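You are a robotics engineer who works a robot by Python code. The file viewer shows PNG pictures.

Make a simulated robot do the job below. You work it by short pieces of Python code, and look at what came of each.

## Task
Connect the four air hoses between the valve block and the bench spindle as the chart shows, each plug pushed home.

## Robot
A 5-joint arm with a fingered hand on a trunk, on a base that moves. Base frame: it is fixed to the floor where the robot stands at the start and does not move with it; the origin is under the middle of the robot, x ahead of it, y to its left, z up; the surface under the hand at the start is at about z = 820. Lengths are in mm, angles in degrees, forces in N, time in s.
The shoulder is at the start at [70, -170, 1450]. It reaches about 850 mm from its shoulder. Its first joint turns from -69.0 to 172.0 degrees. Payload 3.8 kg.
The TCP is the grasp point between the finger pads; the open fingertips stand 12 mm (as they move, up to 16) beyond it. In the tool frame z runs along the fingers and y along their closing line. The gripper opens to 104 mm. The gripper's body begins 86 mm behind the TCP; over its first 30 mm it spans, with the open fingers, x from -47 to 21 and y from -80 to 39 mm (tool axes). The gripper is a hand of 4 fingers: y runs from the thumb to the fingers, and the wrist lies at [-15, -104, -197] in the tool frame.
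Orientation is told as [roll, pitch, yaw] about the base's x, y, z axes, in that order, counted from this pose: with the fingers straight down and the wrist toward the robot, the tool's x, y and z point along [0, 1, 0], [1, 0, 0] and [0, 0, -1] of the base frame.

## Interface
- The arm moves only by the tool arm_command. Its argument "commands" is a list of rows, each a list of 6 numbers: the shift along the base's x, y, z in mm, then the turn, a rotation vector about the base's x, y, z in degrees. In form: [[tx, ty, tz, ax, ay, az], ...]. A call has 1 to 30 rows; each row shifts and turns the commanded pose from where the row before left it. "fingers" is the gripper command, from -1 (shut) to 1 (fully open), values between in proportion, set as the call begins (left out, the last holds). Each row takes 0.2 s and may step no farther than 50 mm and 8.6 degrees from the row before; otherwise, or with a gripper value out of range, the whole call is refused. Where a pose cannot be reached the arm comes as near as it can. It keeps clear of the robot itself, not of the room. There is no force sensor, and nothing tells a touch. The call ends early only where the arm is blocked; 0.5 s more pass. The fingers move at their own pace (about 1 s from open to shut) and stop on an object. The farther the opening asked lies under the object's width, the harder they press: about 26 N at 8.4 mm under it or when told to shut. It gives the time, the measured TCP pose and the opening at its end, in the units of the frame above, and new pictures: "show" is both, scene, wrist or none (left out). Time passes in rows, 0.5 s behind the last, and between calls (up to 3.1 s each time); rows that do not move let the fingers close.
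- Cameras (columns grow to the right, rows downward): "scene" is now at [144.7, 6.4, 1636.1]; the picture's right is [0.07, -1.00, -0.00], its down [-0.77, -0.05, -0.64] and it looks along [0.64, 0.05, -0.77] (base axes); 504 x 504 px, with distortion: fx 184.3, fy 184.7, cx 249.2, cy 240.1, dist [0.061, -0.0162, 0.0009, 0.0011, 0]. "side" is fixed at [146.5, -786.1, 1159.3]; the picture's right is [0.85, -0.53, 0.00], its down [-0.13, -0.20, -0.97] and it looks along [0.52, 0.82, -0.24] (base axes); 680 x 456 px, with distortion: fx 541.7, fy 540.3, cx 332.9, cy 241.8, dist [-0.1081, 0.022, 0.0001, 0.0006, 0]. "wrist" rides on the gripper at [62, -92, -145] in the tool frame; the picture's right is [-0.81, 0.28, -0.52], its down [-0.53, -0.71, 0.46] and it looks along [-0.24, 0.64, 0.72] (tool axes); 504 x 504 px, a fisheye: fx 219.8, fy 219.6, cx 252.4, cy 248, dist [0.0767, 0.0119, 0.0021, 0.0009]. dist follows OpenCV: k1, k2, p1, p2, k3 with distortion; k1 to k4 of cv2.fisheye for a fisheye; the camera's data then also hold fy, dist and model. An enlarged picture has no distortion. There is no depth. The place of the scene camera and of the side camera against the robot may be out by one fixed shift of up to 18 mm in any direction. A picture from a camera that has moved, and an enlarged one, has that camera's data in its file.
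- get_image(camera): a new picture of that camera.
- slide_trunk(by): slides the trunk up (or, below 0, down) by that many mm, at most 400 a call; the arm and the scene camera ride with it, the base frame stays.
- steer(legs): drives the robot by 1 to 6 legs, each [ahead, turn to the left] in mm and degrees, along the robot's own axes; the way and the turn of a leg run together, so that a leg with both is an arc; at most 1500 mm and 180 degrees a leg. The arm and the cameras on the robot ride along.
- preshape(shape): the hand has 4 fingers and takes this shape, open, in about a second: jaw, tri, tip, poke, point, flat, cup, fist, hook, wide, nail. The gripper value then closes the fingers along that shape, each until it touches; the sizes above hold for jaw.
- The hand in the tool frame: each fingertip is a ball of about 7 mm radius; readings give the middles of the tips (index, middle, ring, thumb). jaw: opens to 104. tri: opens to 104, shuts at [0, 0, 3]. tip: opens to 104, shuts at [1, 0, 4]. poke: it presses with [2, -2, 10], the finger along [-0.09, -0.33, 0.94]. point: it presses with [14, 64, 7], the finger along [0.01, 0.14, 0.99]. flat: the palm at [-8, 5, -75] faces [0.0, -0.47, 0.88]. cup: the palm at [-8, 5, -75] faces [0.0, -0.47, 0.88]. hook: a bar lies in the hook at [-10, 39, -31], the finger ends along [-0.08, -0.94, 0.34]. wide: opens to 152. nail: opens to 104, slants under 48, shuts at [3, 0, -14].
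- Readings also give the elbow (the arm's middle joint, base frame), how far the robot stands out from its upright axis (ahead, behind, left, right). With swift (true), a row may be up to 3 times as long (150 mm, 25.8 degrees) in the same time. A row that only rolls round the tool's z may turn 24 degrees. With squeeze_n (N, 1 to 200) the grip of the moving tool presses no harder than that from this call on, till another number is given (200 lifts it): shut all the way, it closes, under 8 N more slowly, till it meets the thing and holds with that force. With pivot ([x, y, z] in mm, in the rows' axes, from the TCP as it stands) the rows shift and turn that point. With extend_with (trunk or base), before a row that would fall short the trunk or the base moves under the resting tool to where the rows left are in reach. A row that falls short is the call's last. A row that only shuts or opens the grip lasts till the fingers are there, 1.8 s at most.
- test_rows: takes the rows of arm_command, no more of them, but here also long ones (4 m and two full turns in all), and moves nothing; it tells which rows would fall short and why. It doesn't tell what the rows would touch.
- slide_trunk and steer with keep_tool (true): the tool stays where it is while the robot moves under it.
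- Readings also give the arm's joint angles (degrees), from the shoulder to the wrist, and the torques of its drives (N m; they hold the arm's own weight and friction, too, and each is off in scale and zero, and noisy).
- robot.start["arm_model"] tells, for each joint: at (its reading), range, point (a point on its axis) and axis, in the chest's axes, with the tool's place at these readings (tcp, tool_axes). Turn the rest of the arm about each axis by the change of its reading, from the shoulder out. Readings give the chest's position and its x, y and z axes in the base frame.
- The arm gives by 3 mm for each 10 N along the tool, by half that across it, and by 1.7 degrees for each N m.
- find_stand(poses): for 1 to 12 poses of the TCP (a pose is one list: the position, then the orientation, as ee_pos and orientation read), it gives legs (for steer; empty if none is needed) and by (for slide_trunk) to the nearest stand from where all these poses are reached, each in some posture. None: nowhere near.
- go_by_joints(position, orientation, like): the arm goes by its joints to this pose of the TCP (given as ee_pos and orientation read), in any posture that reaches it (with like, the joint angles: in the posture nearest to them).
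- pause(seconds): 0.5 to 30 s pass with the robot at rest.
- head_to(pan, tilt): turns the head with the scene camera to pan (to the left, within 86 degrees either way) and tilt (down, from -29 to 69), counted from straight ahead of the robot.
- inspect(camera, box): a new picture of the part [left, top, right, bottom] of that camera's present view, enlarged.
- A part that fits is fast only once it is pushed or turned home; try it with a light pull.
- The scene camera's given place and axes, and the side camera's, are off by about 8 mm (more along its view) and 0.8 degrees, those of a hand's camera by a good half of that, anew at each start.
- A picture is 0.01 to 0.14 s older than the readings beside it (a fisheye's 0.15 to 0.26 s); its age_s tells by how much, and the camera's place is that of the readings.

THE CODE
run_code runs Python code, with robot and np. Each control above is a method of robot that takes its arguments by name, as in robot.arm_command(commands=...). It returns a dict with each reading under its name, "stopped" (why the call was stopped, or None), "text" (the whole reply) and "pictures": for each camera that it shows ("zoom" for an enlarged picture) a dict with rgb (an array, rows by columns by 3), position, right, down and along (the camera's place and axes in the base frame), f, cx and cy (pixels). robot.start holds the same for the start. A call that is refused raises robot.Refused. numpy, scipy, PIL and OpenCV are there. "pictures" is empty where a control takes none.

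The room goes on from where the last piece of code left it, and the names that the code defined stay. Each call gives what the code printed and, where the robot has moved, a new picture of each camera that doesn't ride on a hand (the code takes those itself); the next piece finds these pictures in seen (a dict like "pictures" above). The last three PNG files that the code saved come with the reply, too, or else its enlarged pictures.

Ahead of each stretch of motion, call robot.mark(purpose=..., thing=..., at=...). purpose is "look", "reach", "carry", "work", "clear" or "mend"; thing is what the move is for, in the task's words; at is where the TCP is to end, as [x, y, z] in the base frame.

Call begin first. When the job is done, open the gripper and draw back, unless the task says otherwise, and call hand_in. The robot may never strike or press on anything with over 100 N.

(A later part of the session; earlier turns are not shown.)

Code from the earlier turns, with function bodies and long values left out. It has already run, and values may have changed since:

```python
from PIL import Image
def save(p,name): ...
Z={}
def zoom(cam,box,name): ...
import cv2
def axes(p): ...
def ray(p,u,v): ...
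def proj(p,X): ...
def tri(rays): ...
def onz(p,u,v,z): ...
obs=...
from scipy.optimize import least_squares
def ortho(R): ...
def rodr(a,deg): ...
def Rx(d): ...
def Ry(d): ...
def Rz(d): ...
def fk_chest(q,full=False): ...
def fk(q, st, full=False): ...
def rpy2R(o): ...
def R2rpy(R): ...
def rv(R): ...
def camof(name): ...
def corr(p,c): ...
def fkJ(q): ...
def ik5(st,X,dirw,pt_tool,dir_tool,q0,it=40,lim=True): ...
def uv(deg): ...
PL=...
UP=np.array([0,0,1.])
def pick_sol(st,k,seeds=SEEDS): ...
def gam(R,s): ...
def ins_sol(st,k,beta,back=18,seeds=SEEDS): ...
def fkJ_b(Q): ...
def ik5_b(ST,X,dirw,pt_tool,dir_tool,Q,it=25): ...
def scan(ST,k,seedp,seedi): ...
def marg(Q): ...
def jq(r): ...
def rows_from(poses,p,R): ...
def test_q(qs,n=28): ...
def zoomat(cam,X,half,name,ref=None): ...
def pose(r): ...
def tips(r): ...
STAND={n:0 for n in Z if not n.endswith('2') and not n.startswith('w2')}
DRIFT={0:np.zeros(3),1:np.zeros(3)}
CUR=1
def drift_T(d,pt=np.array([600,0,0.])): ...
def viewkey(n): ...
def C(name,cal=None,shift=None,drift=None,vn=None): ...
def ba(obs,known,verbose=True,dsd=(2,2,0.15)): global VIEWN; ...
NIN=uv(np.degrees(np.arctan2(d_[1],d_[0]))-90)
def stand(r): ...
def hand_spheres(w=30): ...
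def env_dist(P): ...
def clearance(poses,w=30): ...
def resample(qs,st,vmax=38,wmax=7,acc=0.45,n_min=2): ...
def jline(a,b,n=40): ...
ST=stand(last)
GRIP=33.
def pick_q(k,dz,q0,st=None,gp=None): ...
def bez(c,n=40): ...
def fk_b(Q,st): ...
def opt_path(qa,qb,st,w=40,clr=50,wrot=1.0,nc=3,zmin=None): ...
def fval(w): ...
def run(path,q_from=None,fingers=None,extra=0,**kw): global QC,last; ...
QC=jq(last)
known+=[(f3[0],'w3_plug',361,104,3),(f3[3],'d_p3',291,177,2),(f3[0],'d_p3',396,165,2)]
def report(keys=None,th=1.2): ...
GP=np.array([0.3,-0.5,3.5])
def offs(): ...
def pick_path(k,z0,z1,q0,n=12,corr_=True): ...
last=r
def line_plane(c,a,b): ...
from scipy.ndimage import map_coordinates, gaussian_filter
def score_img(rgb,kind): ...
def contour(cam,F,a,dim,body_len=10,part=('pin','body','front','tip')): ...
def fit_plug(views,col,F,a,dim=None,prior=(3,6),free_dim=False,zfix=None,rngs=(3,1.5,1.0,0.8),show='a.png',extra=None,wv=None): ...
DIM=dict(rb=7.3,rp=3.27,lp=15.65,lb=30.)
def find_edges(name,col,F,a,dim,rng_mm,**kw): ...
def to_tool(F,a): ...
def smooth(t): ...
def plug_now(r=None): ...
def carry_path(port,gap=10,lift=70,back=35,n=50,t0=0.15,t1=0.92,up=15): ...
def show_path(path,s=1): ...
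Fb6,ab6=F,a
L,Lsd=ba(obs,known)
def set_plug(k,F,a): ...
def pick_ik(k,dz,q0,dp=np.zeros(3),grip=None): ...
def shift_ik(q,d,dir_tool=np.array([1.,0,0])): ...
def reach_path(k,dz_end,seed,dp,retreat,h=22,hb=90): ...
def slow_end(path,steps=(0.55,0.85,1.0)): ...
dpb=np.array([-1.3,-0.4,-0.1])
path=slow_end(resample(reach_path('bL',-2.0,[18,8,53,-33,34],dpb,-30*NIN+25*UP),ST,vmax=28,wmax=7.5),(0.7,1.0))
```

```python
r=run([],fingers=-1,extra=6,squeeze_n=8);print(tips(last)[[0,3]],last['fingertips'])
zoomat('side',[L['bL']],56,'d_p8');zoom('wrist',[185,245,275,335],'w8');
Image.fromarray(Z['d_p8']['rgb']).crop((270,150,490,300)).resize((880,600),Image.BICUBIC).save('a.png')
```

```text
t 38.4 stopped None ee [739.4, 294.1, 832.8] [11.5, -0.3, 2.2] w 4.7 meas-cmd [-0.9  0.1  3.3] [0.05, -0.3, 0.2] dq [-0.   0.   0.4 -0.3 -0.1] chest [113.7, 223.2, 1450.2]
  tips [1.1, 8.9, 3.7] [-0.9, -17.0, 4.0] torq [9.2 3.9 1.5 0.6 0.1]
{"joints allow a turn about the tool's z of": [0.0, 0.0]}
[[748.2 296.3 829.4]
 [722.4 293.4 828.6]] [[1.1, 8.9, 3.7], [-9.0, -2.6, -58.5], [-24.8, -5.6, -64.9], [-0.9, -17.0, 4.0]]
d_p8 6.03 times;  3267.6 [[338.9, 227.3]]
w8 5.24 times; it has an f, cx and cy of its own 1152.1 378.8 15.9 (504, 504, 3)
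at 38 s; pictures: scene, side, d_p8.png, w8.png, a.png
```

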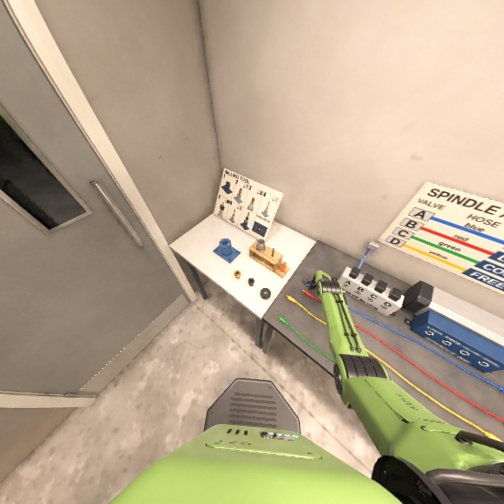

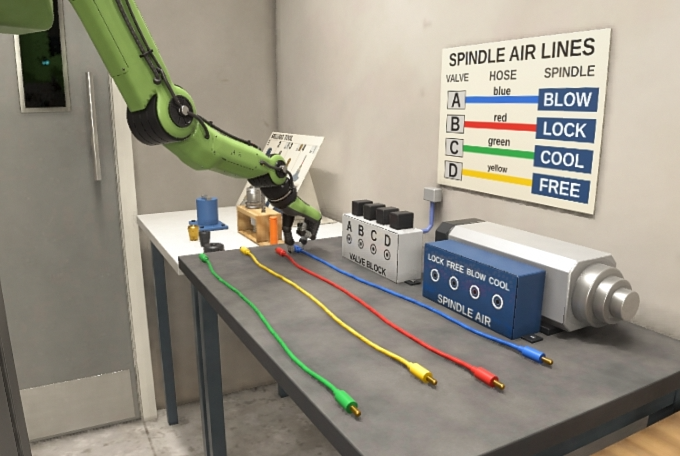

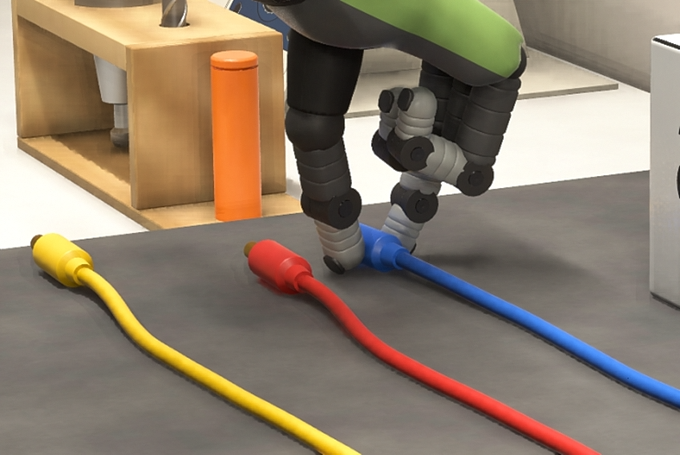

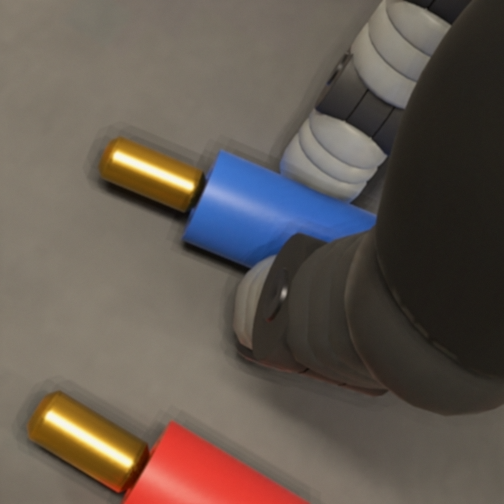

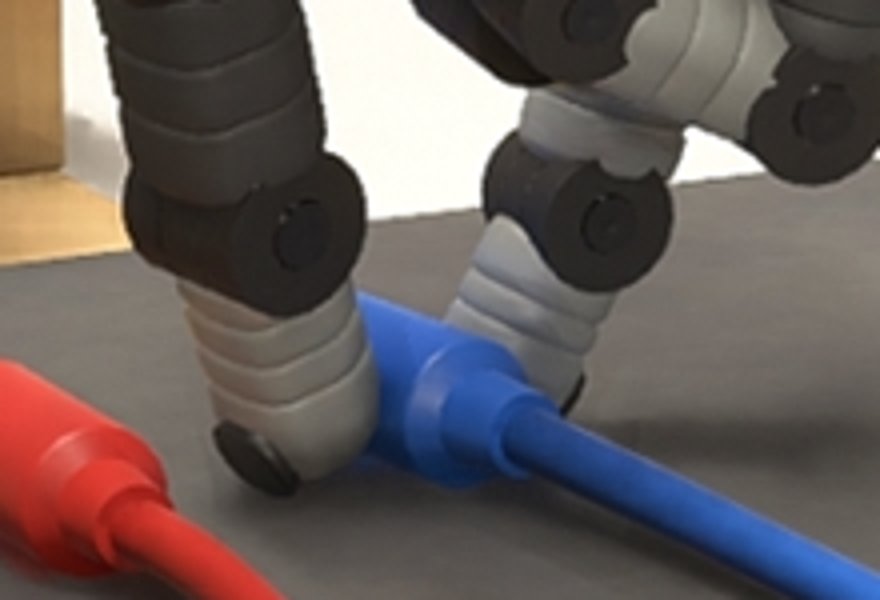

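```python
robot.mark(purpose='carry',thing='blue hose plug to valve port A',at=[755,168,873])
q=QC;path=[]
for z in (1,5,11,18,23):
    q=pick_ik('bL',z,q,dpb);path.append(q)
r=run(path);print(tips(last)[[0,3]],last['fingertips'])
zoomat('side',[L['bL']],56,'d_p9');zoom('wrist',[185,245,275,335],'w9');
Image.fromarray(Z['d_p9']['rgb']).crop((270,110,490,260)).resize((880,600),Image.BICUBIC).save('a.png')
```

```text
t 39.8 stopped None ee [740.5, 290.8, 854.2] [11.0, 0.0, 2.0] w 4.6 meas-cmd [ 0.2 -3.2 -0.3] [-0.05, -0.0, -0.0] dq [ 0.1  0.1 -0.2 -0.   0.1] chest [116.7, 224.1, 1449.8]
  tips [0.9, 9.2, 5.2] [-1.2, -15.5, 3.8] torq [12.   4.5  4.1  0.8  0.1]
{"joints allow a turn about the tool's z of": [0.0, 0.0]}
[[749.6 293.  849.3]
 [725.  289.8 850.2]] [[0.9, 9.2, 5.2], [-7.5, -2.5, -55.5], [-25.1, -5.8, -62.5], [-1.2, -15.5, 3.8]]
d_p9 6.03 times;  3267.6 [[338.9, 227.3]]
w9 5.24 times; it has an f, cx and cy of its own 1152.1 378.8 15.9 (504, 504, 3)
at 40 s; pictures: scene, side, d_p9.png, w9.png, a.png
```

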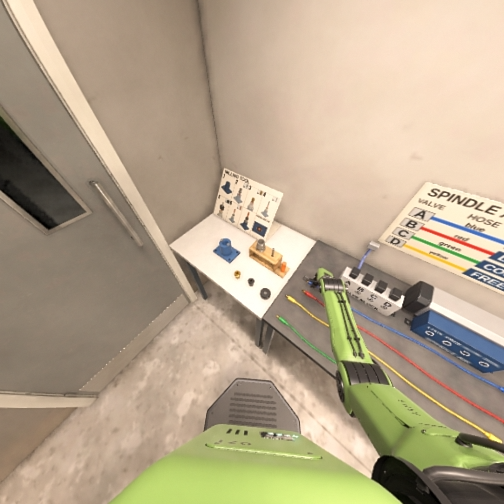

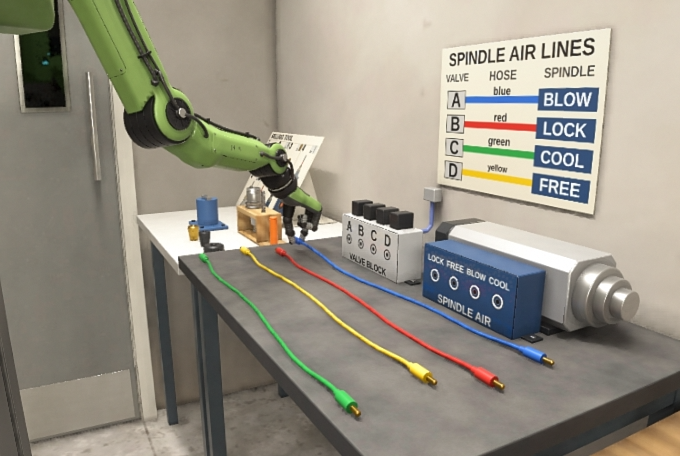

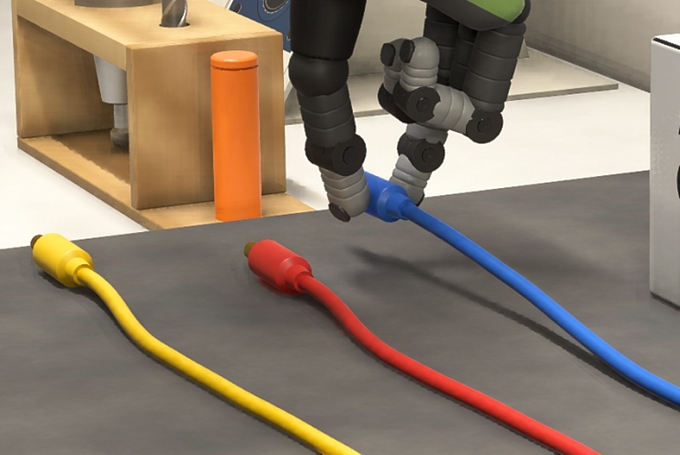

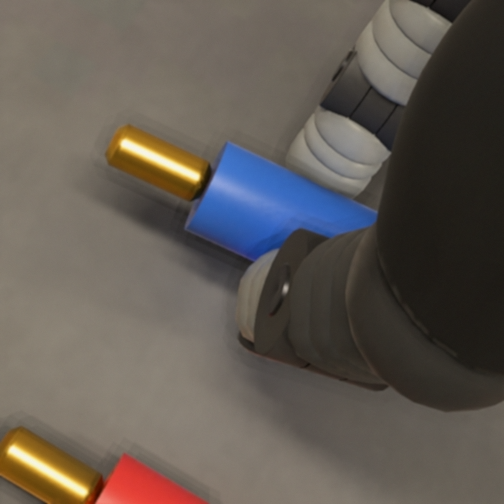

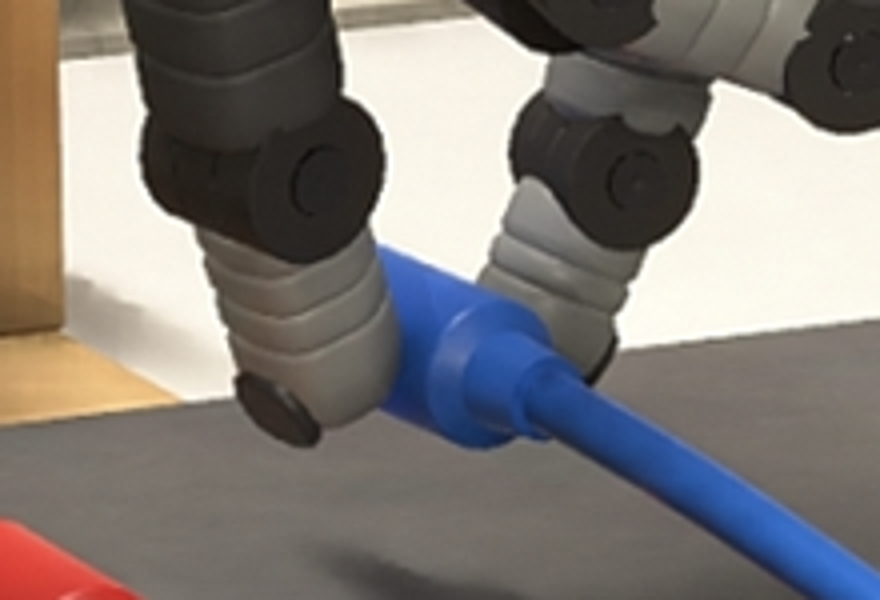

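```python
F,a=plug_now()
F,a,d=fit_plug({'w9':dict(body_len=10),'d_p9':dict(body_len=26,part=('body',))},'b',F,a,show='a.png')
print(to_tool(F,a))
F1,a1,d=fit_plug({'w9':dict(body_len=10)},'b',F,a,show=None,prior=(1.5,10));print(to_tool(F1,a1))
F2,a2,d=fit_plug({'w8':dict(body_len=10)},'b',[736,312,829],uv(92),show=None,prior=(3,10),zfix=829)
print(to_tool(F,a)[1].round(3).tolist(),to_tool(F1,a1)[1].round(3).tolist())
```

```text
fit F [735.67, 309.78, 848.8] yaw 91.3 pitch -1.8 sd [0.11, 0.05, 0.19, 0.32, 0.52] {'w9': (51, 0.37), 'd_p9': (13, 0.39)} 
(array([17.8, -4.2,  9. ]), array([1. , 0. , 0.2]))
fit F [735.67, 309.78, 848.8] yaw 91.3 pitch -1.8 sd [0.28, 0.04, 0.49, 0.1, 0.1] {'w9': (51, 0.37)} 
(array([17.8, -4.2,  9. ]), array([1. , 0. , 0.2]))
fit F [733.57, 312.48, 829.01] yaw 93.8 pitch -0.0 sd [0.04, 0.05, 0.05, 0.18, 0.11] {'w8': (51, 0.64)} 
[0.975, 0.012, 0.222] [0.975, 0.012, 0.222]
at 40 s; pictures: a.png
```

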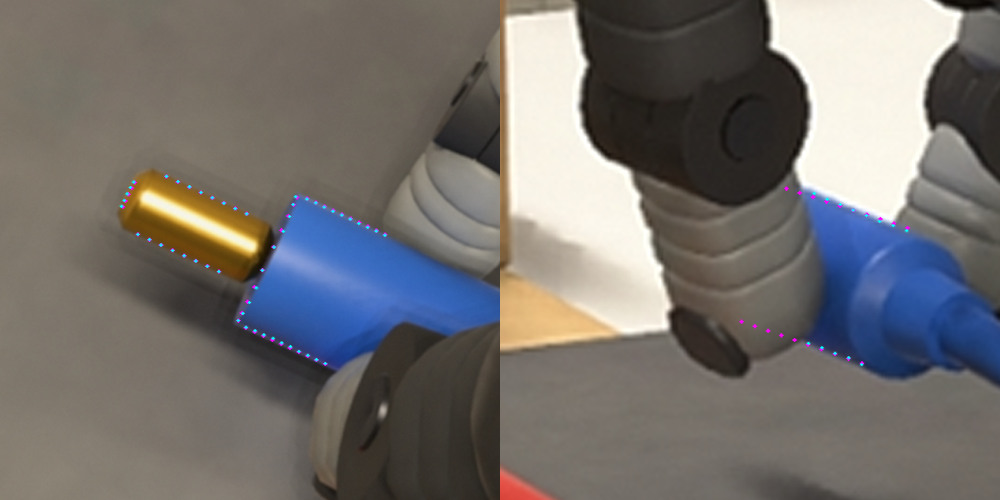

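```python
def contour(cam,F,a,dim,body_len=10,part=('pin','body','front','tip')):
    o=cam['position'];v=F-o;vp=v-(v@a)*a;D=np.linalg.norm(vp);e1=-vp/D;e2=np.cross(a,e1);P=[];N=[];K=[]
    for r,ts,kind,nm in ((dim['rp'],np.linspace(4,dim['lp']-2.5,8),'pin','pin'),(dim['rb'],-np.linspace(1,body_len,10),'body','body')):
        c=r/D
        for sg in (1,-1):
            n=c*e1+sg*np.sqrt(1-c*c)*e2
            for t in ts: P.append(F+t*a+r*n);N.append(n);K.append(kind if nm in part else None)
    behind=np.tanh((v@a)/np.linalg.norm(v)/0.02)
    for ph in np.radians([-70,-60,-50,-40,-33,33,40,50,60,70]):
        n=behind*np.cos(ph)*e1+np.sin(ph)*e2
        P.append(F+dim['rb']*n);N.append(a);K.append('body' if 'front' in part else None)
    vv=v+dim['lp']*a;vv/=np.linalg.norm(vv);behind=np.tanh((vv@a)/0.02)
    m=a-(a@vv)*vv;m/=np.linalg.norm(m)
    for ph in np.radians([-30,-15,0,15,30]):
        n=behind*np.cos(ph)*e1+np.sin(ph)*e2
        P.append(F+(dim['lp']-1.3)*a+(dim['rp']-1.3)*n+1.3*m);N.append(a);K.append('pin' if 'tip' in part else None)
    return np.array(P),np.array(N),K
for pit in (-4,2,8):
    a0=uv(92)+UP*np.radians(pit)
    F,a,d=fit_plug({'w9':dict(body_len=10),'d_p9':dict(body_len=26,part=('body',))},'b',[735.7,309.8,849.5],a0,show='a.png',prior=(3,15))
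    print(to_tool(F,a)[0],to_tool(F,a)[1].round(3).tolist())
F1,a1,d=fit_plug({'w9':dict(body_len=10)},'b',F,a,show=None,prior=(3,15));print(to_tool(F1,a1)[0],to_tool(F1,a1)[1].round(3).tolist())
F1,a1,d=fit_plug({'w4_plug':dict(body_len=10)},'b',[738,315,829],uv(90),show=None,prior=(3,15))
F1,a1,d=fit_plug({'w7':dict(body_len=10)},'b',[738,312,829],uv(92),show=None,prior=(3,15))
F1,a1,d=fit_plug({'w8':dict(body_len=10)},'b',[734,312,829],uv(93),show=None,prior=(3,15))
```

```text
fit F [735.65, 309.8, 848.84] yaw 91.4 pitch -1.7 sd [0.19, 0.04, 0.35, 0.62, 1.07] {'w9': (51, 0.43), 'd_p9': (13, 0.35)} 
[17.8 -4.2  8.9] [0.975, 0.01, 0.22]
fit F [735.65, 309.79, 848.84] yaw 91.4 pitch -1.7 sd [0.19, 0.04, 0.35, 0.62, 1.08] {'w9': (51, 0.43), 'd_p9': (13, 0.35)} 
[17.8 -4.2  8.9] [0.975, 0.01, 0.22]
fit F [735.65, 309.8, 848.84] yaw 91.5 pitch -1.7 sd [0.19, 0.04, 0.35, 0.63, 1.1] {'w9': (51, 0.43), 'd_p9': (13, 0.35)} 
[17.8 -4.2  8.9] [0.975, 0.01, 0.22]
fit F [735.88, 309.79, 848.43] yaw 91.4 pitch -1.9 sd [0.3, 0.04, 0.55, 2.39, 4.34] {'w9': (51, 0.34)} 
[17.7 -4.   9.3] [0.975, 0.011, 0.223]
fit F [739.57, 315.09, 826.12] yaw 90.0 pitch 0.1 sd [0.23, 0.06, 0.41, 2.01, 3.6] {'w4_plug': (51, 0.25)} 
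fit F [738.12, 313.04, 826.57] yaw 91.8 pitch -1.1 sd [0.29, 0.05, 0.5, 2.53, 4.45] {'w7': (51, 0.31)} 
fit F [733.07, 312.29, 829.97] yaw 93.3 pitch -1.3 sd [0.28, 0.06, 0.51, 0.41, 0.72] {'w8': (51, 0.4)}
at 40 s; pictures: a.png
```

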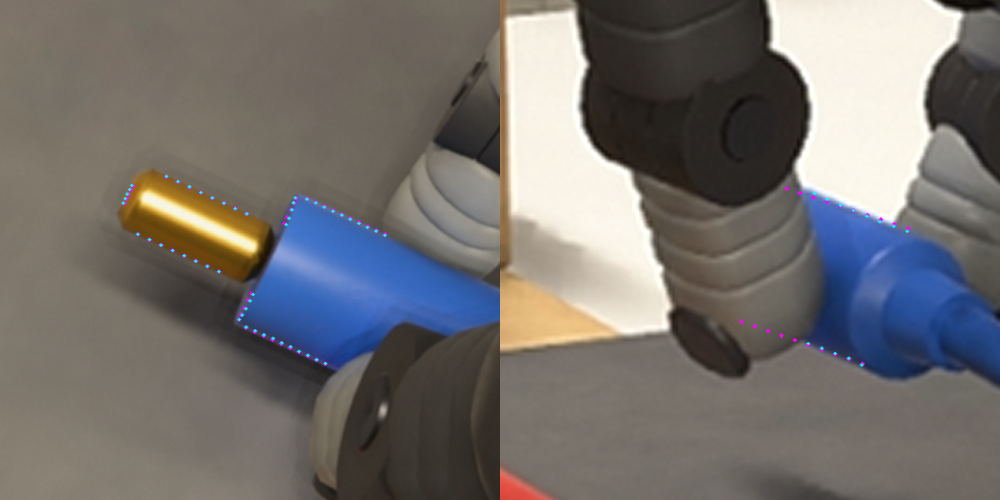

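```python
FT=np.array([17.8,-4.2,8.7]);AT=np.array([0.977,0.005,0.21]);AT/=np.linalg.norm(AT)
d_=L['A']-L['COOL']; NIN=uv(np.degrees(np.arctan2(d_[1],d_[0]))-90); LEFT=np.cross(UP,NIN);print(np.degrees(np.arctan2(NIN[1],NIN[0])))
path=resample(carry_path('A',gap=10,lift=30,t0=0.0,up=10),ST,vmax=20,wmax=6.5)
ps=[fk(q,ST) for q in path];print(len(path),clearance(ps,12))
robot.mark(purpose='carry',thing='blue hose plug to valve port A',at=ps[-1][0].round(0).tolist())
r=run(path)
F,a=plug_now();print(F,a)
zoomat('side',[F],56,'d_p10');zoomat('wrist',[F+10*a],42,'w10');
```

```text
-4.5850737939802855
19 {'valve': (26.1, 4, 13), 'sol': (28.4, 8, 15), 'table': (28.1, 0, 0)}
t 44.2 stopped None ee [751.9, 166.7, 872.2] [12.0, 24.6, -94.6] w 5.7 meas-cmd [-0.8 -1.5 -1.2] [0.01, 0.24, -0.22] dq [ 0.3  0.  -0.6 -0.   0. ] chest [116.7, 224.1, 1449.8]
  tips [1.5, 8.1, 4.3] [-1.2, -15.5, 3.8] torq [12.1  6.1  3.4  0.3  0.2]
{"joints allow a turn about the tool's z of": [0.0, 0.0]}
[771.5 171.  869.6] [ 1.  -0.1 -0. ]
d_p10 6.05 times;  3275.5 [[339.0, 227.2]]
w10 5.59 times;  1228.9 [[267.6, 243.3]]
at 44 s; pictures: scene, side, d_p10.png, w10.png
```

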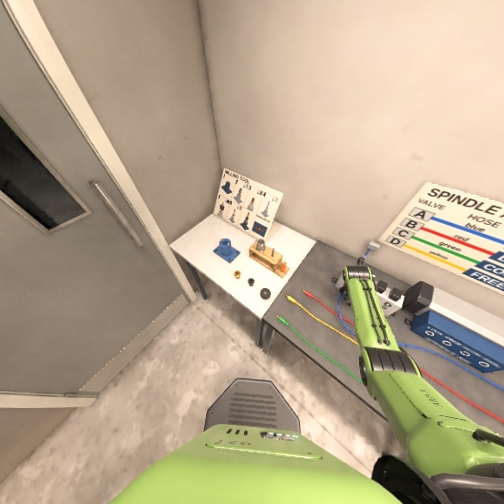

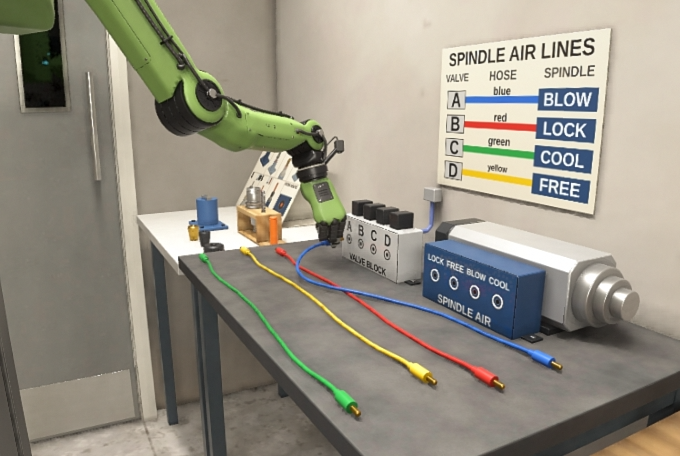

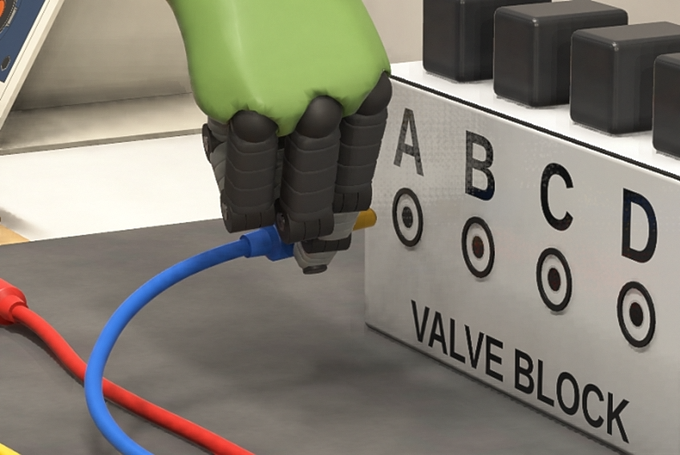

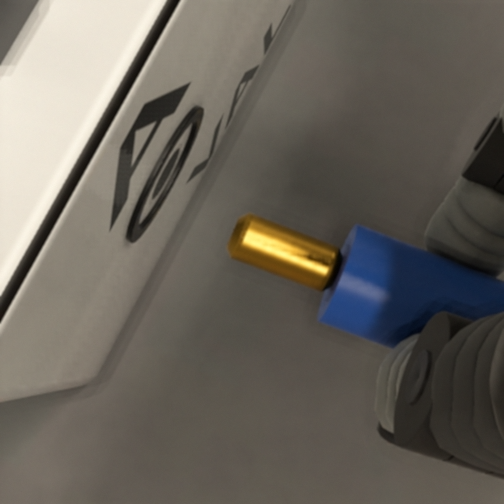

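```python
OFF={}
_C=C
def C(name,*a,**k):
    q=_C(name,*a,**k)
    if name in OFF and not a and not k: q['position']=q['position']+OFF[name]
    return q
def port_px(name,port,search=4.0,dark_ring=None):
    """place of the port's middle in a picture, by matching a ring-and-disc template"""
    cam=_C(name);X=L[port];g=gaussian_filter(Z[name]['rgb'].astype(float).mean(2),0.6)
    if dark_ring is None: dark_ring=port in 'ABCD'
    ph=np.radians(np.arange(0,360,10));E=np.outer(np.cos(ph),LEFT)+np.outer(np.sin(ph),UP);c=proj(cam,X)[0]
    sc=cam['f']/((X-cam['position'])@cam['along'])
    rings={r:proj(cam,X+r*E)-c for r in (3.2,4.9,7.2,9.2,11.3)}
    def val(u,r): return map_coordinates(g,(u+rings[r])[:,::-1].T,order=1,mode='nearest')
    def f(u):
        s=np.minimum(val(u,4.9)-val(u,3.2),60).mean()
        t=np.minimum((val(u,7.2)+val(u,11.3))/2-val(u,9.2),60).mean() if dark_ring else np.minimum(val(u,9.2)-(val(u,7.2)+val(u,11.3))/2,100).mean()
        return s+t
    st=max(1,sc/4);gs=np.arange(-search*sc,search*sc+.1,st);best=max(((f(c+[x,y]),x,y) for x in gs for y in gs));u=c+best[1:]
    for it in range(3):  # refine on the dark disc's edge
        rs=np.arange(2.4,5.8,0.1);A=[];b=[]
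        P=np.array([proj(cam,X+r*E)-c+u for r in rs]);s=np.array([map_coordinates(g,p[:,::-1].T,order=1,mode='nearest') for p in P]);gr=np.gradient(s,axis=0)
        for j in range(len(ph)):
            i=gr[:,j].argmax()
            if gr[i,j]<0.8 or i<1 or i>len(rs)-2: continue
            w=np.maximum(gr[:,j]-0.5*gr[i,j],0)*(np.abs(np.arange(len(rs))-i)<7);r=(w@rs)/w.sum()
            t=rings[3.2][(j+1)%36]-rings[3.2][j-1];n=np.array([t[1],-t[0]]);n/=np.linalg.norm(n);k=(rings[3.2][j]/3.2)@n
            A.append([*n,k]);b.append(r*k)
        A=np.array(A);b=np.array(b);x=least_squares(lambda x:A@x-b,[0,0,4.1],loss='cauchy',f_scale=0.5).x;u=u+x[:2]
    return u,x[2],c
def tie(name,port,uvp=None,**k):
    if uvp is None: uvp,r,c=port_px(name,port,**k)
    else: r=0;c=proj(_C(name),L[port])[0]
    o,d=ray(_C(name),*uvp);v=L[port]-o;OFF[name]=v-(v@d)*d
    print('tie',name,port,np.round(uvp,1).tolist(),'pred',c.round(1).tolist(),'r %.2f'%r,'shift',OFF[name])
def mark_port(names,port,file='a.png'):
    im=np.array(Image.open(file));ph=np.radians(np.arange(0,360,20));E=np.outer(np.cos(ph),LEFT)+np.outer(np.sin(ph),UP)
    for i,n in enumerate(names):
        cam=C(n);sc=cam['f']/((Ff-cam['position'])@cam['along']);c=proj(cam,Ff+SHOWC*af)[0];k=500/(2*SHOWH*sc)
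        for u in proj(cam,np.r_[L[port]+4.1*E,[L[port]-t*NIN for t in np.arange(0,70,3)]]):
            p=(u-c)*k+250
            if 0<=p.min() and p.max()<500: cv2.circle(im,tuple(np.round((p+[500*i,0])*8).astype(int).tolist()),7,(0,255,0),-1,cv2.LINE_AA,3)
    Image.fromarray(im).save(file)
SHOWH,SHOWC=26,2
tie('w10','A');tie('d_p10','A')
F,a=plug_now()
Ff,af,d=fit_plug({'w10':dict(body_len=10),'d_p10':dict(body_len=27,part=('pin','tip','body'))},'b',F,a+0.1*UP,prior=(3,15))
mark_port(['w10','d_p10'],'A')
def rel(F,a,port):
    t=F+15.65*a-L[port];print('tip: gap %.1f left %.1f up %.1f | yaw %.1f pitch %.1f | front gap %.1f'%(-t@NIN,t@LEFT,t[2],np.degrees(np.arctan2(a@LEFT,a@NIN)),np.degrees(np.arcsin(a[2])),-(F-L[port])@NIN),'| tool',to_tool(F,a)[0],to_tool(F,a)[1].round(3).tolist())
rel(Ff,af,'A')
```

```text
tie w10 A [165.4, 173.2] pred [161.8, 182.3] r 3.92 shift [-0.   1.4 -0.1]
tie d_p10 A [407.1, 216.7] pred [407.5, 217.1] r 3.95 shift [ 0.1 -0.1 -0.1]
fit F [769.71, 172.0, 870.25] yaw -0.5 pitch 4.2 sd [0.06, 0.02, 0.09, 0.12, 0.29] {'w10': (45, 0.22), 'd_p10': (10, 0.19)} 
tip: gap 13.4 left 3.6 up 0.8 | yaw 4.0 pitch 4.2 | front gap 29.0 | tool [16.  -5.3  8.1] [0.981, -0.094, 0.171]
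at 44 s; pictures: a.png
```

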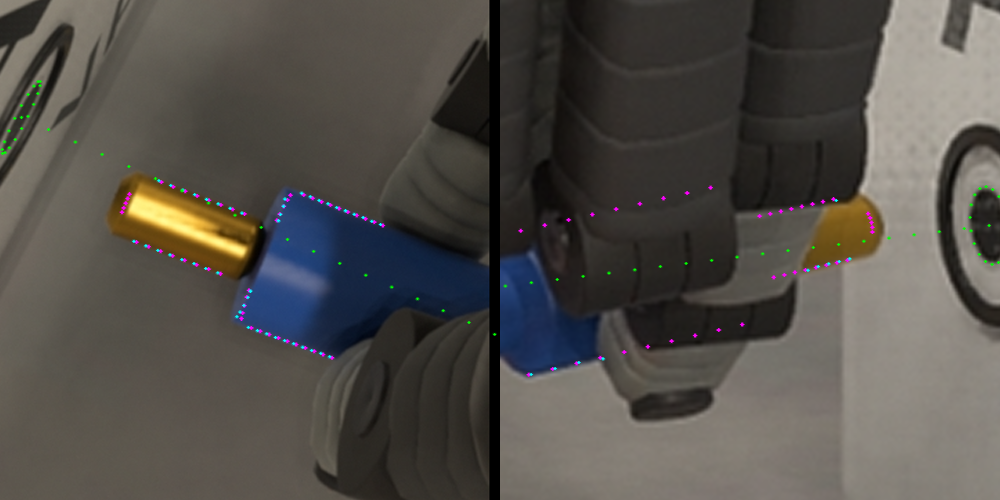

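```python
def overlay(views,F,a,port=None,file='a.png',h=36,cen=0,size=560):
    tiles=[];ph=np.radians(np.arange(0,360,15));E=np.outer(np.cos(ph),LEFT)+np.outer(np.sin(ph),UP)
    for n in views:
        cam=C(n);sc=cam['f']/((F-cam['position'])@cam['along']);c=proj(cam,F+cen*a)[0];k=size/(2*h*sc)
        M=np.array([[k,0,size/2-k*c[0]],[0,k,size/2-k*c[1]]]);im=cv2.warpAffine(Z[n]['rgb'],M,(size,size),flags=cv2.INTER_CUBIC)
        def dots(P,col,r=8):
            for u in proj(cam,P): cv2.circle(im,tuple(np.round((M@[*u,1])*8).astype(int).tolist()),r,col,-1,cv2.LINE_AA,3)
        P,_,K=contour(cam,F,a,DIM,body_len=28);dots(P,(255,0,255),10)
        b1=np.cross(a,UP);b1/=np.linalg.norm(b1);b2=np.cross(a,b1);E2=np.outer(np.cos(ph),b1)+np.outer(np.sin(ph),b2)
        dots(F-37.5*a+4.4*E2,(255,255,0),6)
        if port: dots(np.r_[L[port]+4.0*E,[L[port]-t*NIN for t in np.arange(0,75,3)]],(0,255,0),7)
        tiles.append(im)
    Image.fromarray(np.hstack(tiles)).save(file)
Ff,af,d=fit_plug({'w10':dict(body_len=10,part=('pin','tip','body')),'d_p10':dict(body_len=27,part=('pin','tip','body'))},'b',Ff+1.7*af,af,prior=(3,15),rngs=(1.5,1,0.8),show=None)
overlay(['w10','d_p10'],Ff,af,'A');rel(Ff,af,'A')
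```

```text
fit F [770.89, 171.99, 870.33] yaw -0.5 pitch 4.2 sd [0.04, 0.02, 0.08, 0.13, 0.3] {'w10': (41, 0.17), 'd_p10': (16, 0.22)} 
tip: gap 12.3 left 3.7 up 0.9 | yaw 4.0 pitch 4.2 | front gap 27.8 | tool [17.2 -5.4  8.3] [0.981, -0.094, 0.171]
at 44 s; pictures: a.png
```

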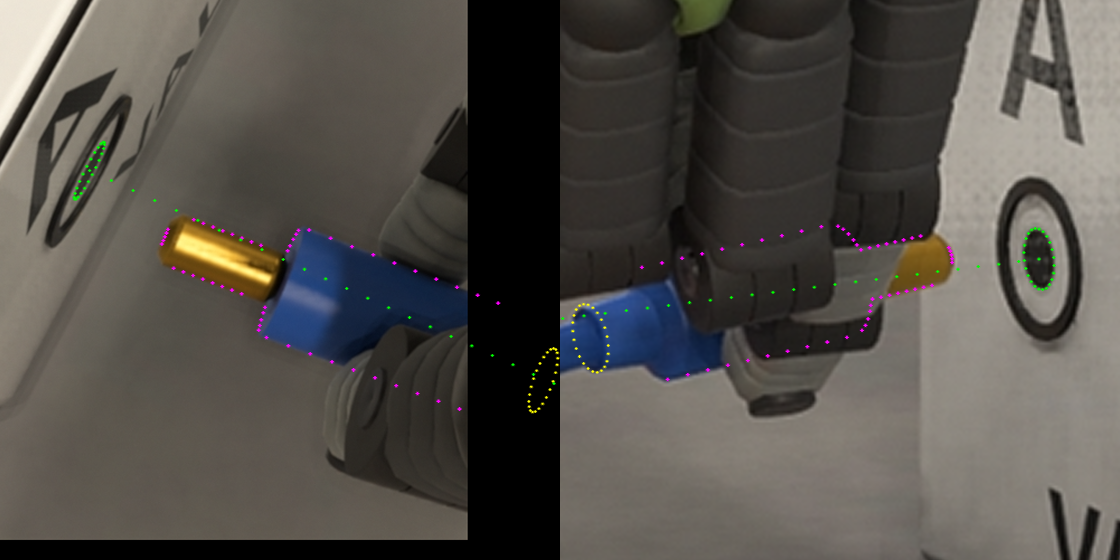

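```python
def set_held(F,a):
    global FM,AM_,FT,AT
    p,R=fk(QC,ST);FM=R.T@(F-p);AM_=R.T@a;FT,AT=to_tool(F,a)
def ins_q(port,gap,q0,left=0,up=0,yaw=0,pitch=0):
    a=NIN+np.radians(yaw)*LEFT+np.radians(pitch)*UP;a/=np.linalg.norm(a)
    q,e=ik5(ST,L[port]-gap*NIN+left*LEFT+up*UP,a,FM+15.65*AM_,AM_,q0);assert e<0.05,e;return q
def align_path(port,gap,n=4,**k):
    p,R=fk(QC,ST);t=p+R@(FM+15.65*AM_)-L[port];a=R@AM_;g0=-t@NIN
    c0=np.array([t@LEFT,t[2],np.degrees(np.arctan2(a@LEFT,a@NIN)),np.degrees(np.arcsin(a[2]))]);c1=np.array([k.get(x,0) for x in ('left','up','yaw','pitch')]);out=[];q=QC
    for i in range(1,n+1):
        s=min(1,i/max(1,n-1));q=ins_q(port,g0+(gap-g0)*i/n,q,*(c0+(c1-c0)*s));out.append(q)
    return out
CNT=[10]
def look(port,col,views=('w','d'),parts=('pin','tip','body'),fit=True,**k):
    global Ff,af,VN
    CNT[0]+=1;i=CNT[0];p,R=fk(QC,ST);F,a=p+R@FM,R@AM_;VN={}
    import io,contextlib
    with contextlib.redirect_stdout(io.StringIO()):
        if 'w' in views: zoomat('wrist',[F+6*a],46,f'w{i}');VN[f'w{i}']=dict(body_len=10,part=parts)
        if 'd' in views: zoomat('side',[F],56,f'd_{i}');VN[f'd_{i}']=dict(body_len=27,part=parts)
        if 's' in views: zoomat('scene',[F],42,f's_{i}');VN[f's_{i}']=dict(body_len=27,part=parts)
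    import os
    for n in VN: os.remove(n+'.png')
    for n in VN:
        if k.get('notie',False) is True or n[0] in k.get('notie',''): continue
        tie(n,port)
    if fit: Ff,af,d=fit_plug(VN,col,F,a,prior=(3,8),rngs=k.get('rngs',(2.5,1.5,1,0.8)),show=None)
    else: Ff,af=F,a
    overlay(list(VN),Ff,af,port);rel(Ff,af,port)
set_held(Ff,af)
path=align_path('A',3.0);print([R2rpy(fk(q,ST)[1]) for q in path],clearance([fk(q,ST) for q in path],12))
robot.mark(purpose='carry',thing='blue hose plug to valve port A',at=fk(path[-1],ST)[0].round(0).tolist())
r=run(path);look('A','b')
```

```text
[array([ 10.8,  24.2, -96.3]), array([  9.3,  23.7, -98.2]), array([   7.8,   23.2, -100.2]), array([   7.8,   23.3, -100.2])] {'valve': (26.8, 3, 0), 'sol': (22.3, 3, 6), 'table': (38.3, 0, 1)}
t 45.5 stopped None ee [761.0, 164.9, 875.0] [7.8, 23.4, -99.9] w 5.7 meas-cmd [-0.7 -1.3 -0.1] [0.14, -0.01, 0.27] dq [ 0.1  0.  -0.2  0.1 -0.2] chest [117.1, 224.2, 1449.8]
  tips [1.5, 8.1, 4.3] [-1.2, -15.5, 3.8] torq [12.5  7.   3.6  0.1  0.1]
{"joints allow a turn about the tool's z of": [0.0, 0.0]}
tie w11 A [199.2, 221.9] pred [188.9, 213.3] r 3.77 shift [ 1.9 -0.8  0. ]
tie d_11 A [382.7, 222.9] pred [383.3, 223.1] r 3.91 shift [ 0.2 -0.1 -0.1]
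fit F [779.94, 167.38, 871.8] yaw -3.8 pitch 0.5 sd [0.13, 0.02, 0.07, 0.15, 0.26] {'w11': (32, 0.24), 'd_11': (22, 0.22)} 
tip: gap 2.8 left -1.1 up 1.3 | yaw 0.8 pitch 0.5 | front gap 18.5 | tool [17.4 -4.   7.6] [0.98, -0.101, 0.169]
at 45 s; pictures: scene, side, a.png
```

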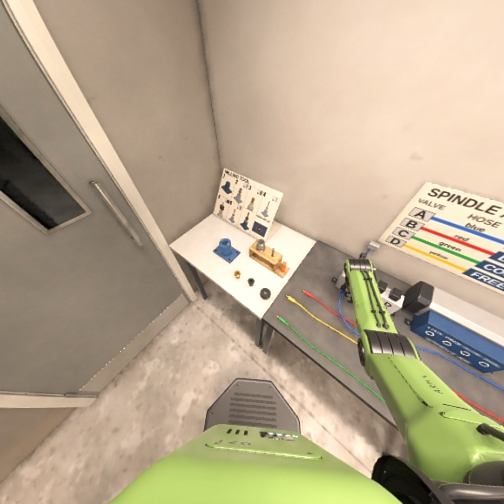

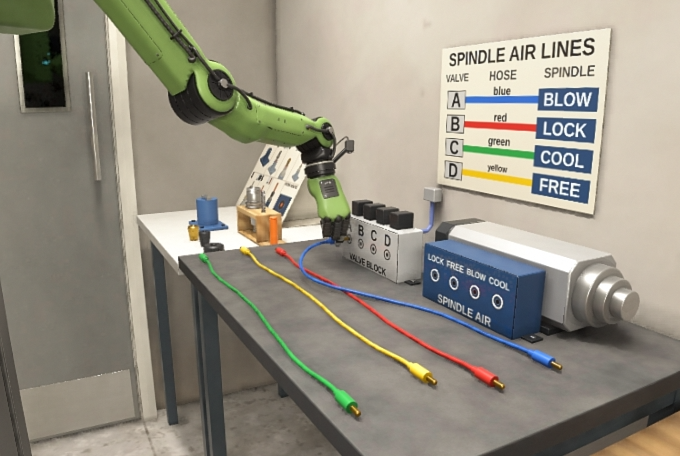

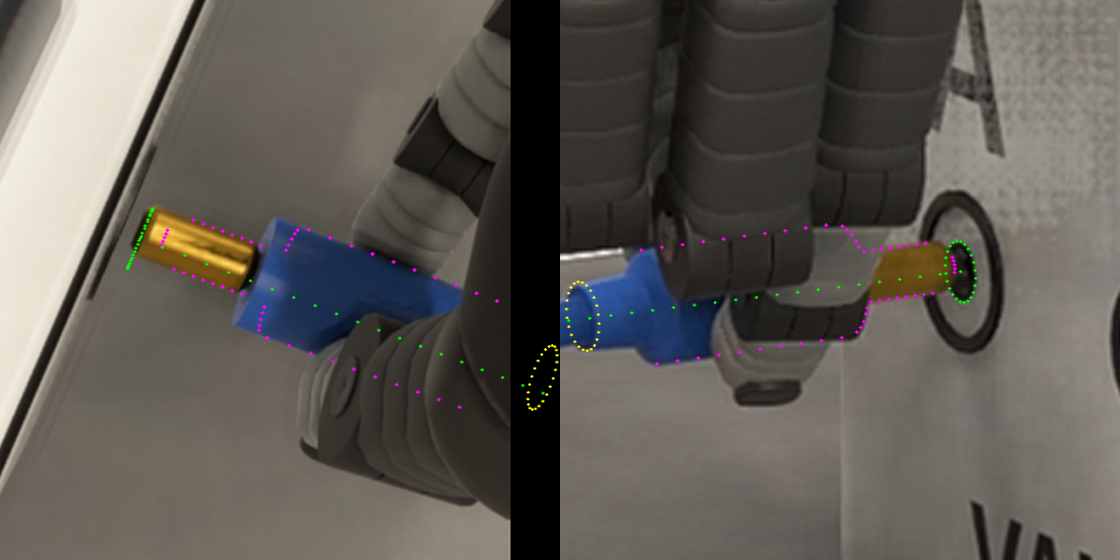

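```python
cam=C('w11');sc=cam['f']/((Ff-cam['position'])@cam['along']);k=560/(72*sc)
u=proj(cam,L['A'])[0]+(np.array([118,221.3])-[140,238])/k
tie('w11','A',uvp=u)
Ff,af,d=fit_plug(VN,'b',Ff,af,prior=(3,8),rngs=(2.5,1.5,1,0.8),show=None);overlay(list(VN),Ff,af,'A');rel(Ff,af,'A')
```

```text
tie w11 A [181.1, 208.1] pred [188.9, 213.3] r 0.00 shift [-1.4  0.4 -0. ]
fit F [780.15, 168.35, 871.52] yaw -3.8 pitch 0.5 sd [0.05, 0.02, 0.07, 0.14, 0.26] {'w11': (41, 0.17), 'd_11': (22, 0.32)} 
tip: gap 2.7 left -0.1 up 1.1 | yaw 0.8 pitch 0.5 | front gap 18.3 | tool [17.3 -4.8  8.3] [0.98, -0.101, 0.169]
at 45 s; pictures: a.png
```

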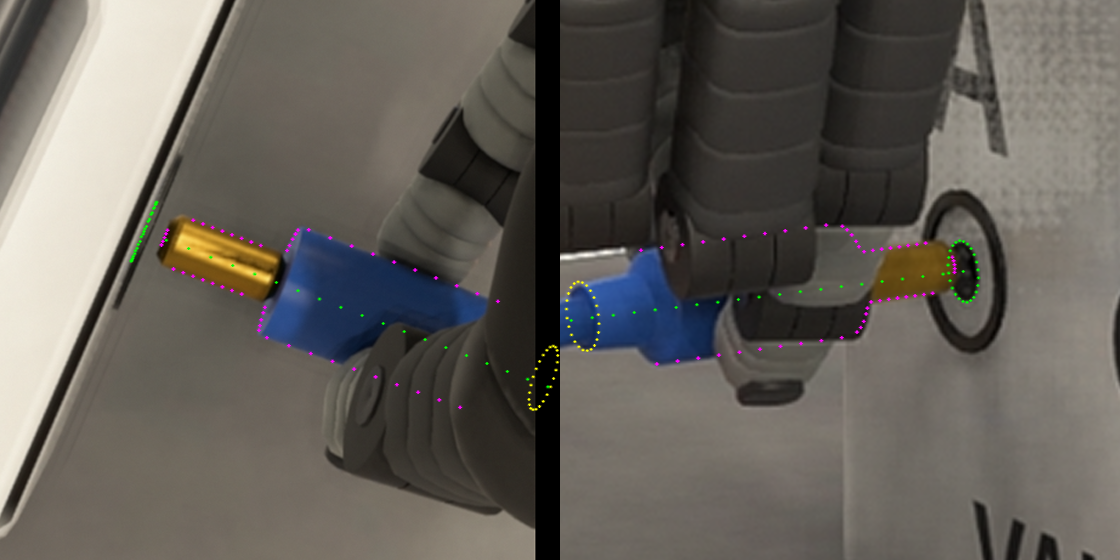

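```python
set_held(Ff,af)
path=[];q=QC
for g in (1.5,0,-2,-4.5,-7): q=ins_q('A',g,q);path.append(q)
robot.mark(purpose='work',thing='push blue plug into valve port A',at=fk(ins_q('A',-16,q),ST)[0].round(0).tolist())
r=run(path);look('A','b',notie='w',parts=('body','front'))
```

```text
t 46.9 stopped None ee [770.1, 162.8, 873.8] [6.9, 23.3, -101.3] w 5.6 meas-cmd [-1.3 -3.3 -0.5] [-0.03, 0.32, 0.03] dq [ 0.2  0.1 -0.5  0.  -0.2] chest [116.3, 224.1, 1449.8]
  tips [1.5, 8.1, 4.3] [-2.8, -15.9, 4.0] torq [15.2  7.   4.3  0.8  0.3]
{"joints allow a turn about the tool's z of": [0.0, 0.0]}
tie d_12 A [358.3, 222.9] pred [358.9, 223.5] r 3.97 shift [ 0.1 -0.2 -0.2]
fit F [787.5, 167.7, 868.33] yaw -2.9 pitch -3.7 sd [0.08, 0.07, 0.58, 0.42, 1.43] {'w12': (30, 0.34), 'd_12': (5, 0.47)} 
tip: gap -4.7 left 0.1 up -3.3 | yaw 1.7 pitch -3.7 | front gap 10.9 | tool [15.  -5.4 10.1] [0.966, -0.108, 0.235]
at 47 s; pictures: scene, side, a.png
```

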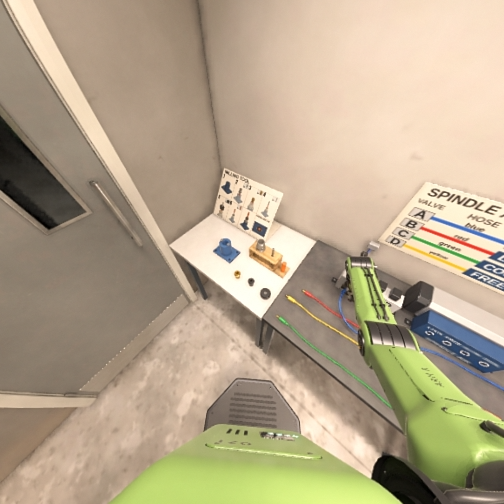

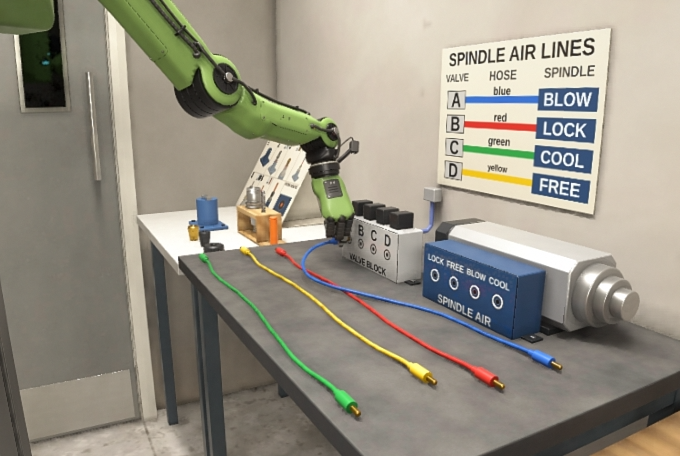

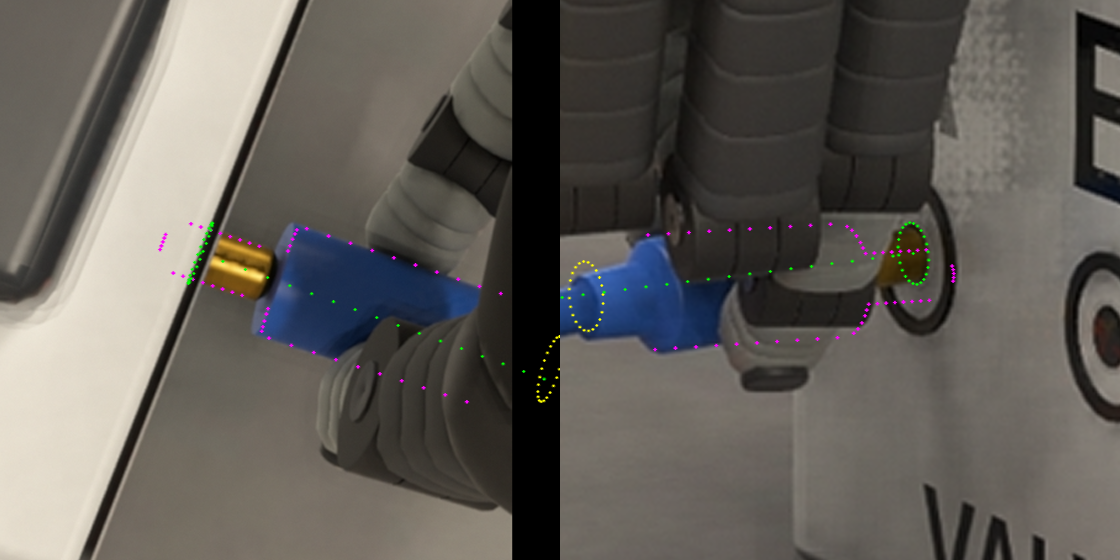

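```python
path=[];q=QC
for g in (-8,-10.5,-13,-15.5,-17.5,-19): q=ins_q('A',g,q);path.append(q)
r=run(path,fingers=-1,squeeze_n=12);look('A','b',notie=True,fit=False)
```

```text
t 48.6 stopped None ee [777.0, 162.1, 873.9] [6.8, 23.6, -101.4] w 5.0 meas-cmd [-6.4 -3.  -0.4] [-0.13, 0.38, -0.03] dq [-0.2  0.   0.1 -0.4 -0.1] chest [112.1, 223.2, 1450.8]
  tips [5.0, 7.2, 3.9] [-2.2, -14.0, 2.2] torq [17.4  8.7  4.7  2.   0.4]
{"joints allow a turn about the tool's z of": [0.0, 0.0]}
tip: gap -19.0 left -0.0 up 0.0 | yaw 0.0 pitch 0.0 | front gap -3.3 | tool [22.3 -7.5  9.6] [0.98, -0.109, 0.165]
at 49 s; pictures: scene, side, a.png
```

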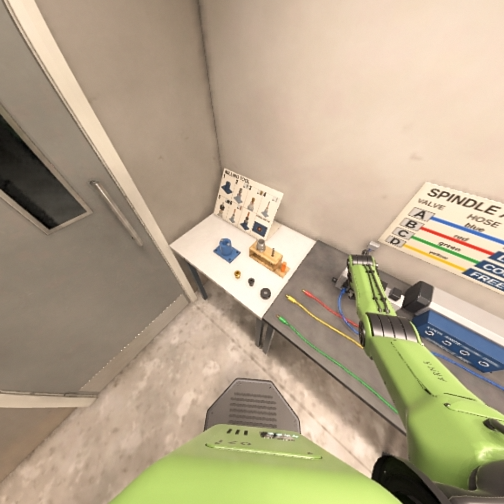

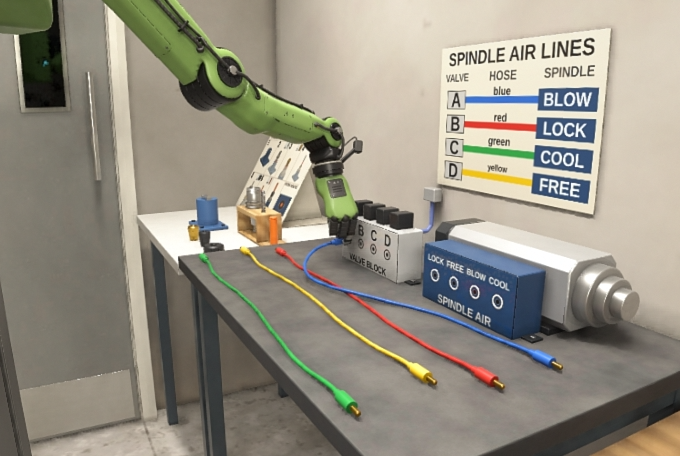

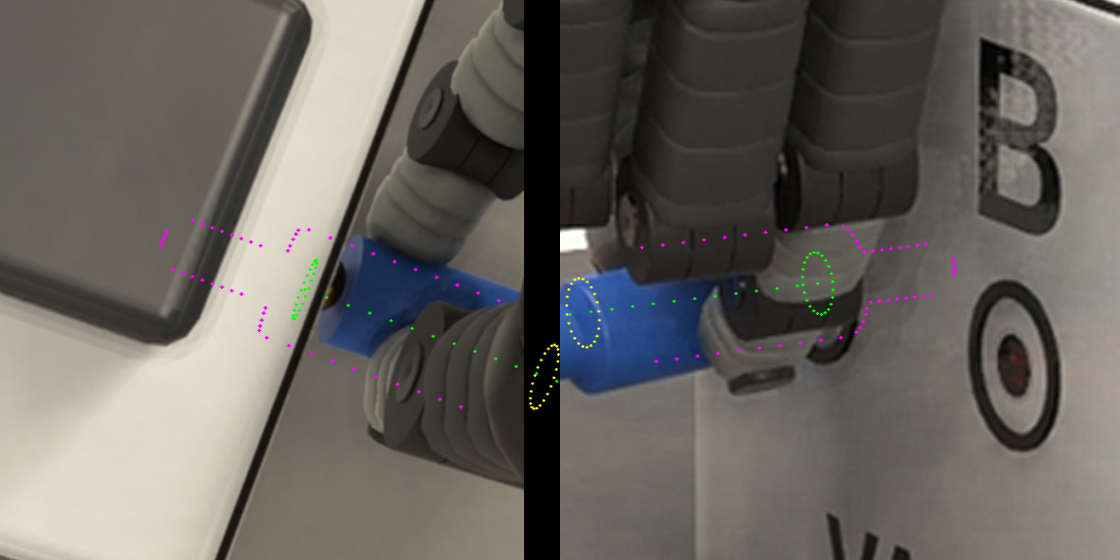

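```python
print(VN.keys())
F0=L['A']-6*NIN
Ff,af,d=fit_plug({'w13':dict(body_len=8,part=('body','front')),'d_13':dict(body_len=27,part=('body',))},'b',F0,NIN+0.08*LEFT+0.03*UP,prior=(3,8),rngs=(3,2,1.5,1),show=None)
overlay(['w13','d_13'],Ff,af,'A',cen=-14);rel(Ff,af,'A')
save(Z['w13'],'b.png');save(Z['d_13'],'c.png')
```

```text
dict_keys(['w13', 'd_13'])
fit F [791.95, 165.68, 864.77] yaw -5.8 pitch -7.4 sd [0.06, 0.05, 0.35, 0.57, 0.95] {'w13': (27, 0.98), 'd_13': (8, 0.72)} 
tip: gap -9.2 left -2.4 up -7.9 | yaw -1.2 pitch -7.4 | front gap 6.3 | tool [12.5 -2.3 12.5] [0.961, -0.037, 0.273]
at 49 s; pictures: a.png, b.png, c.png
```

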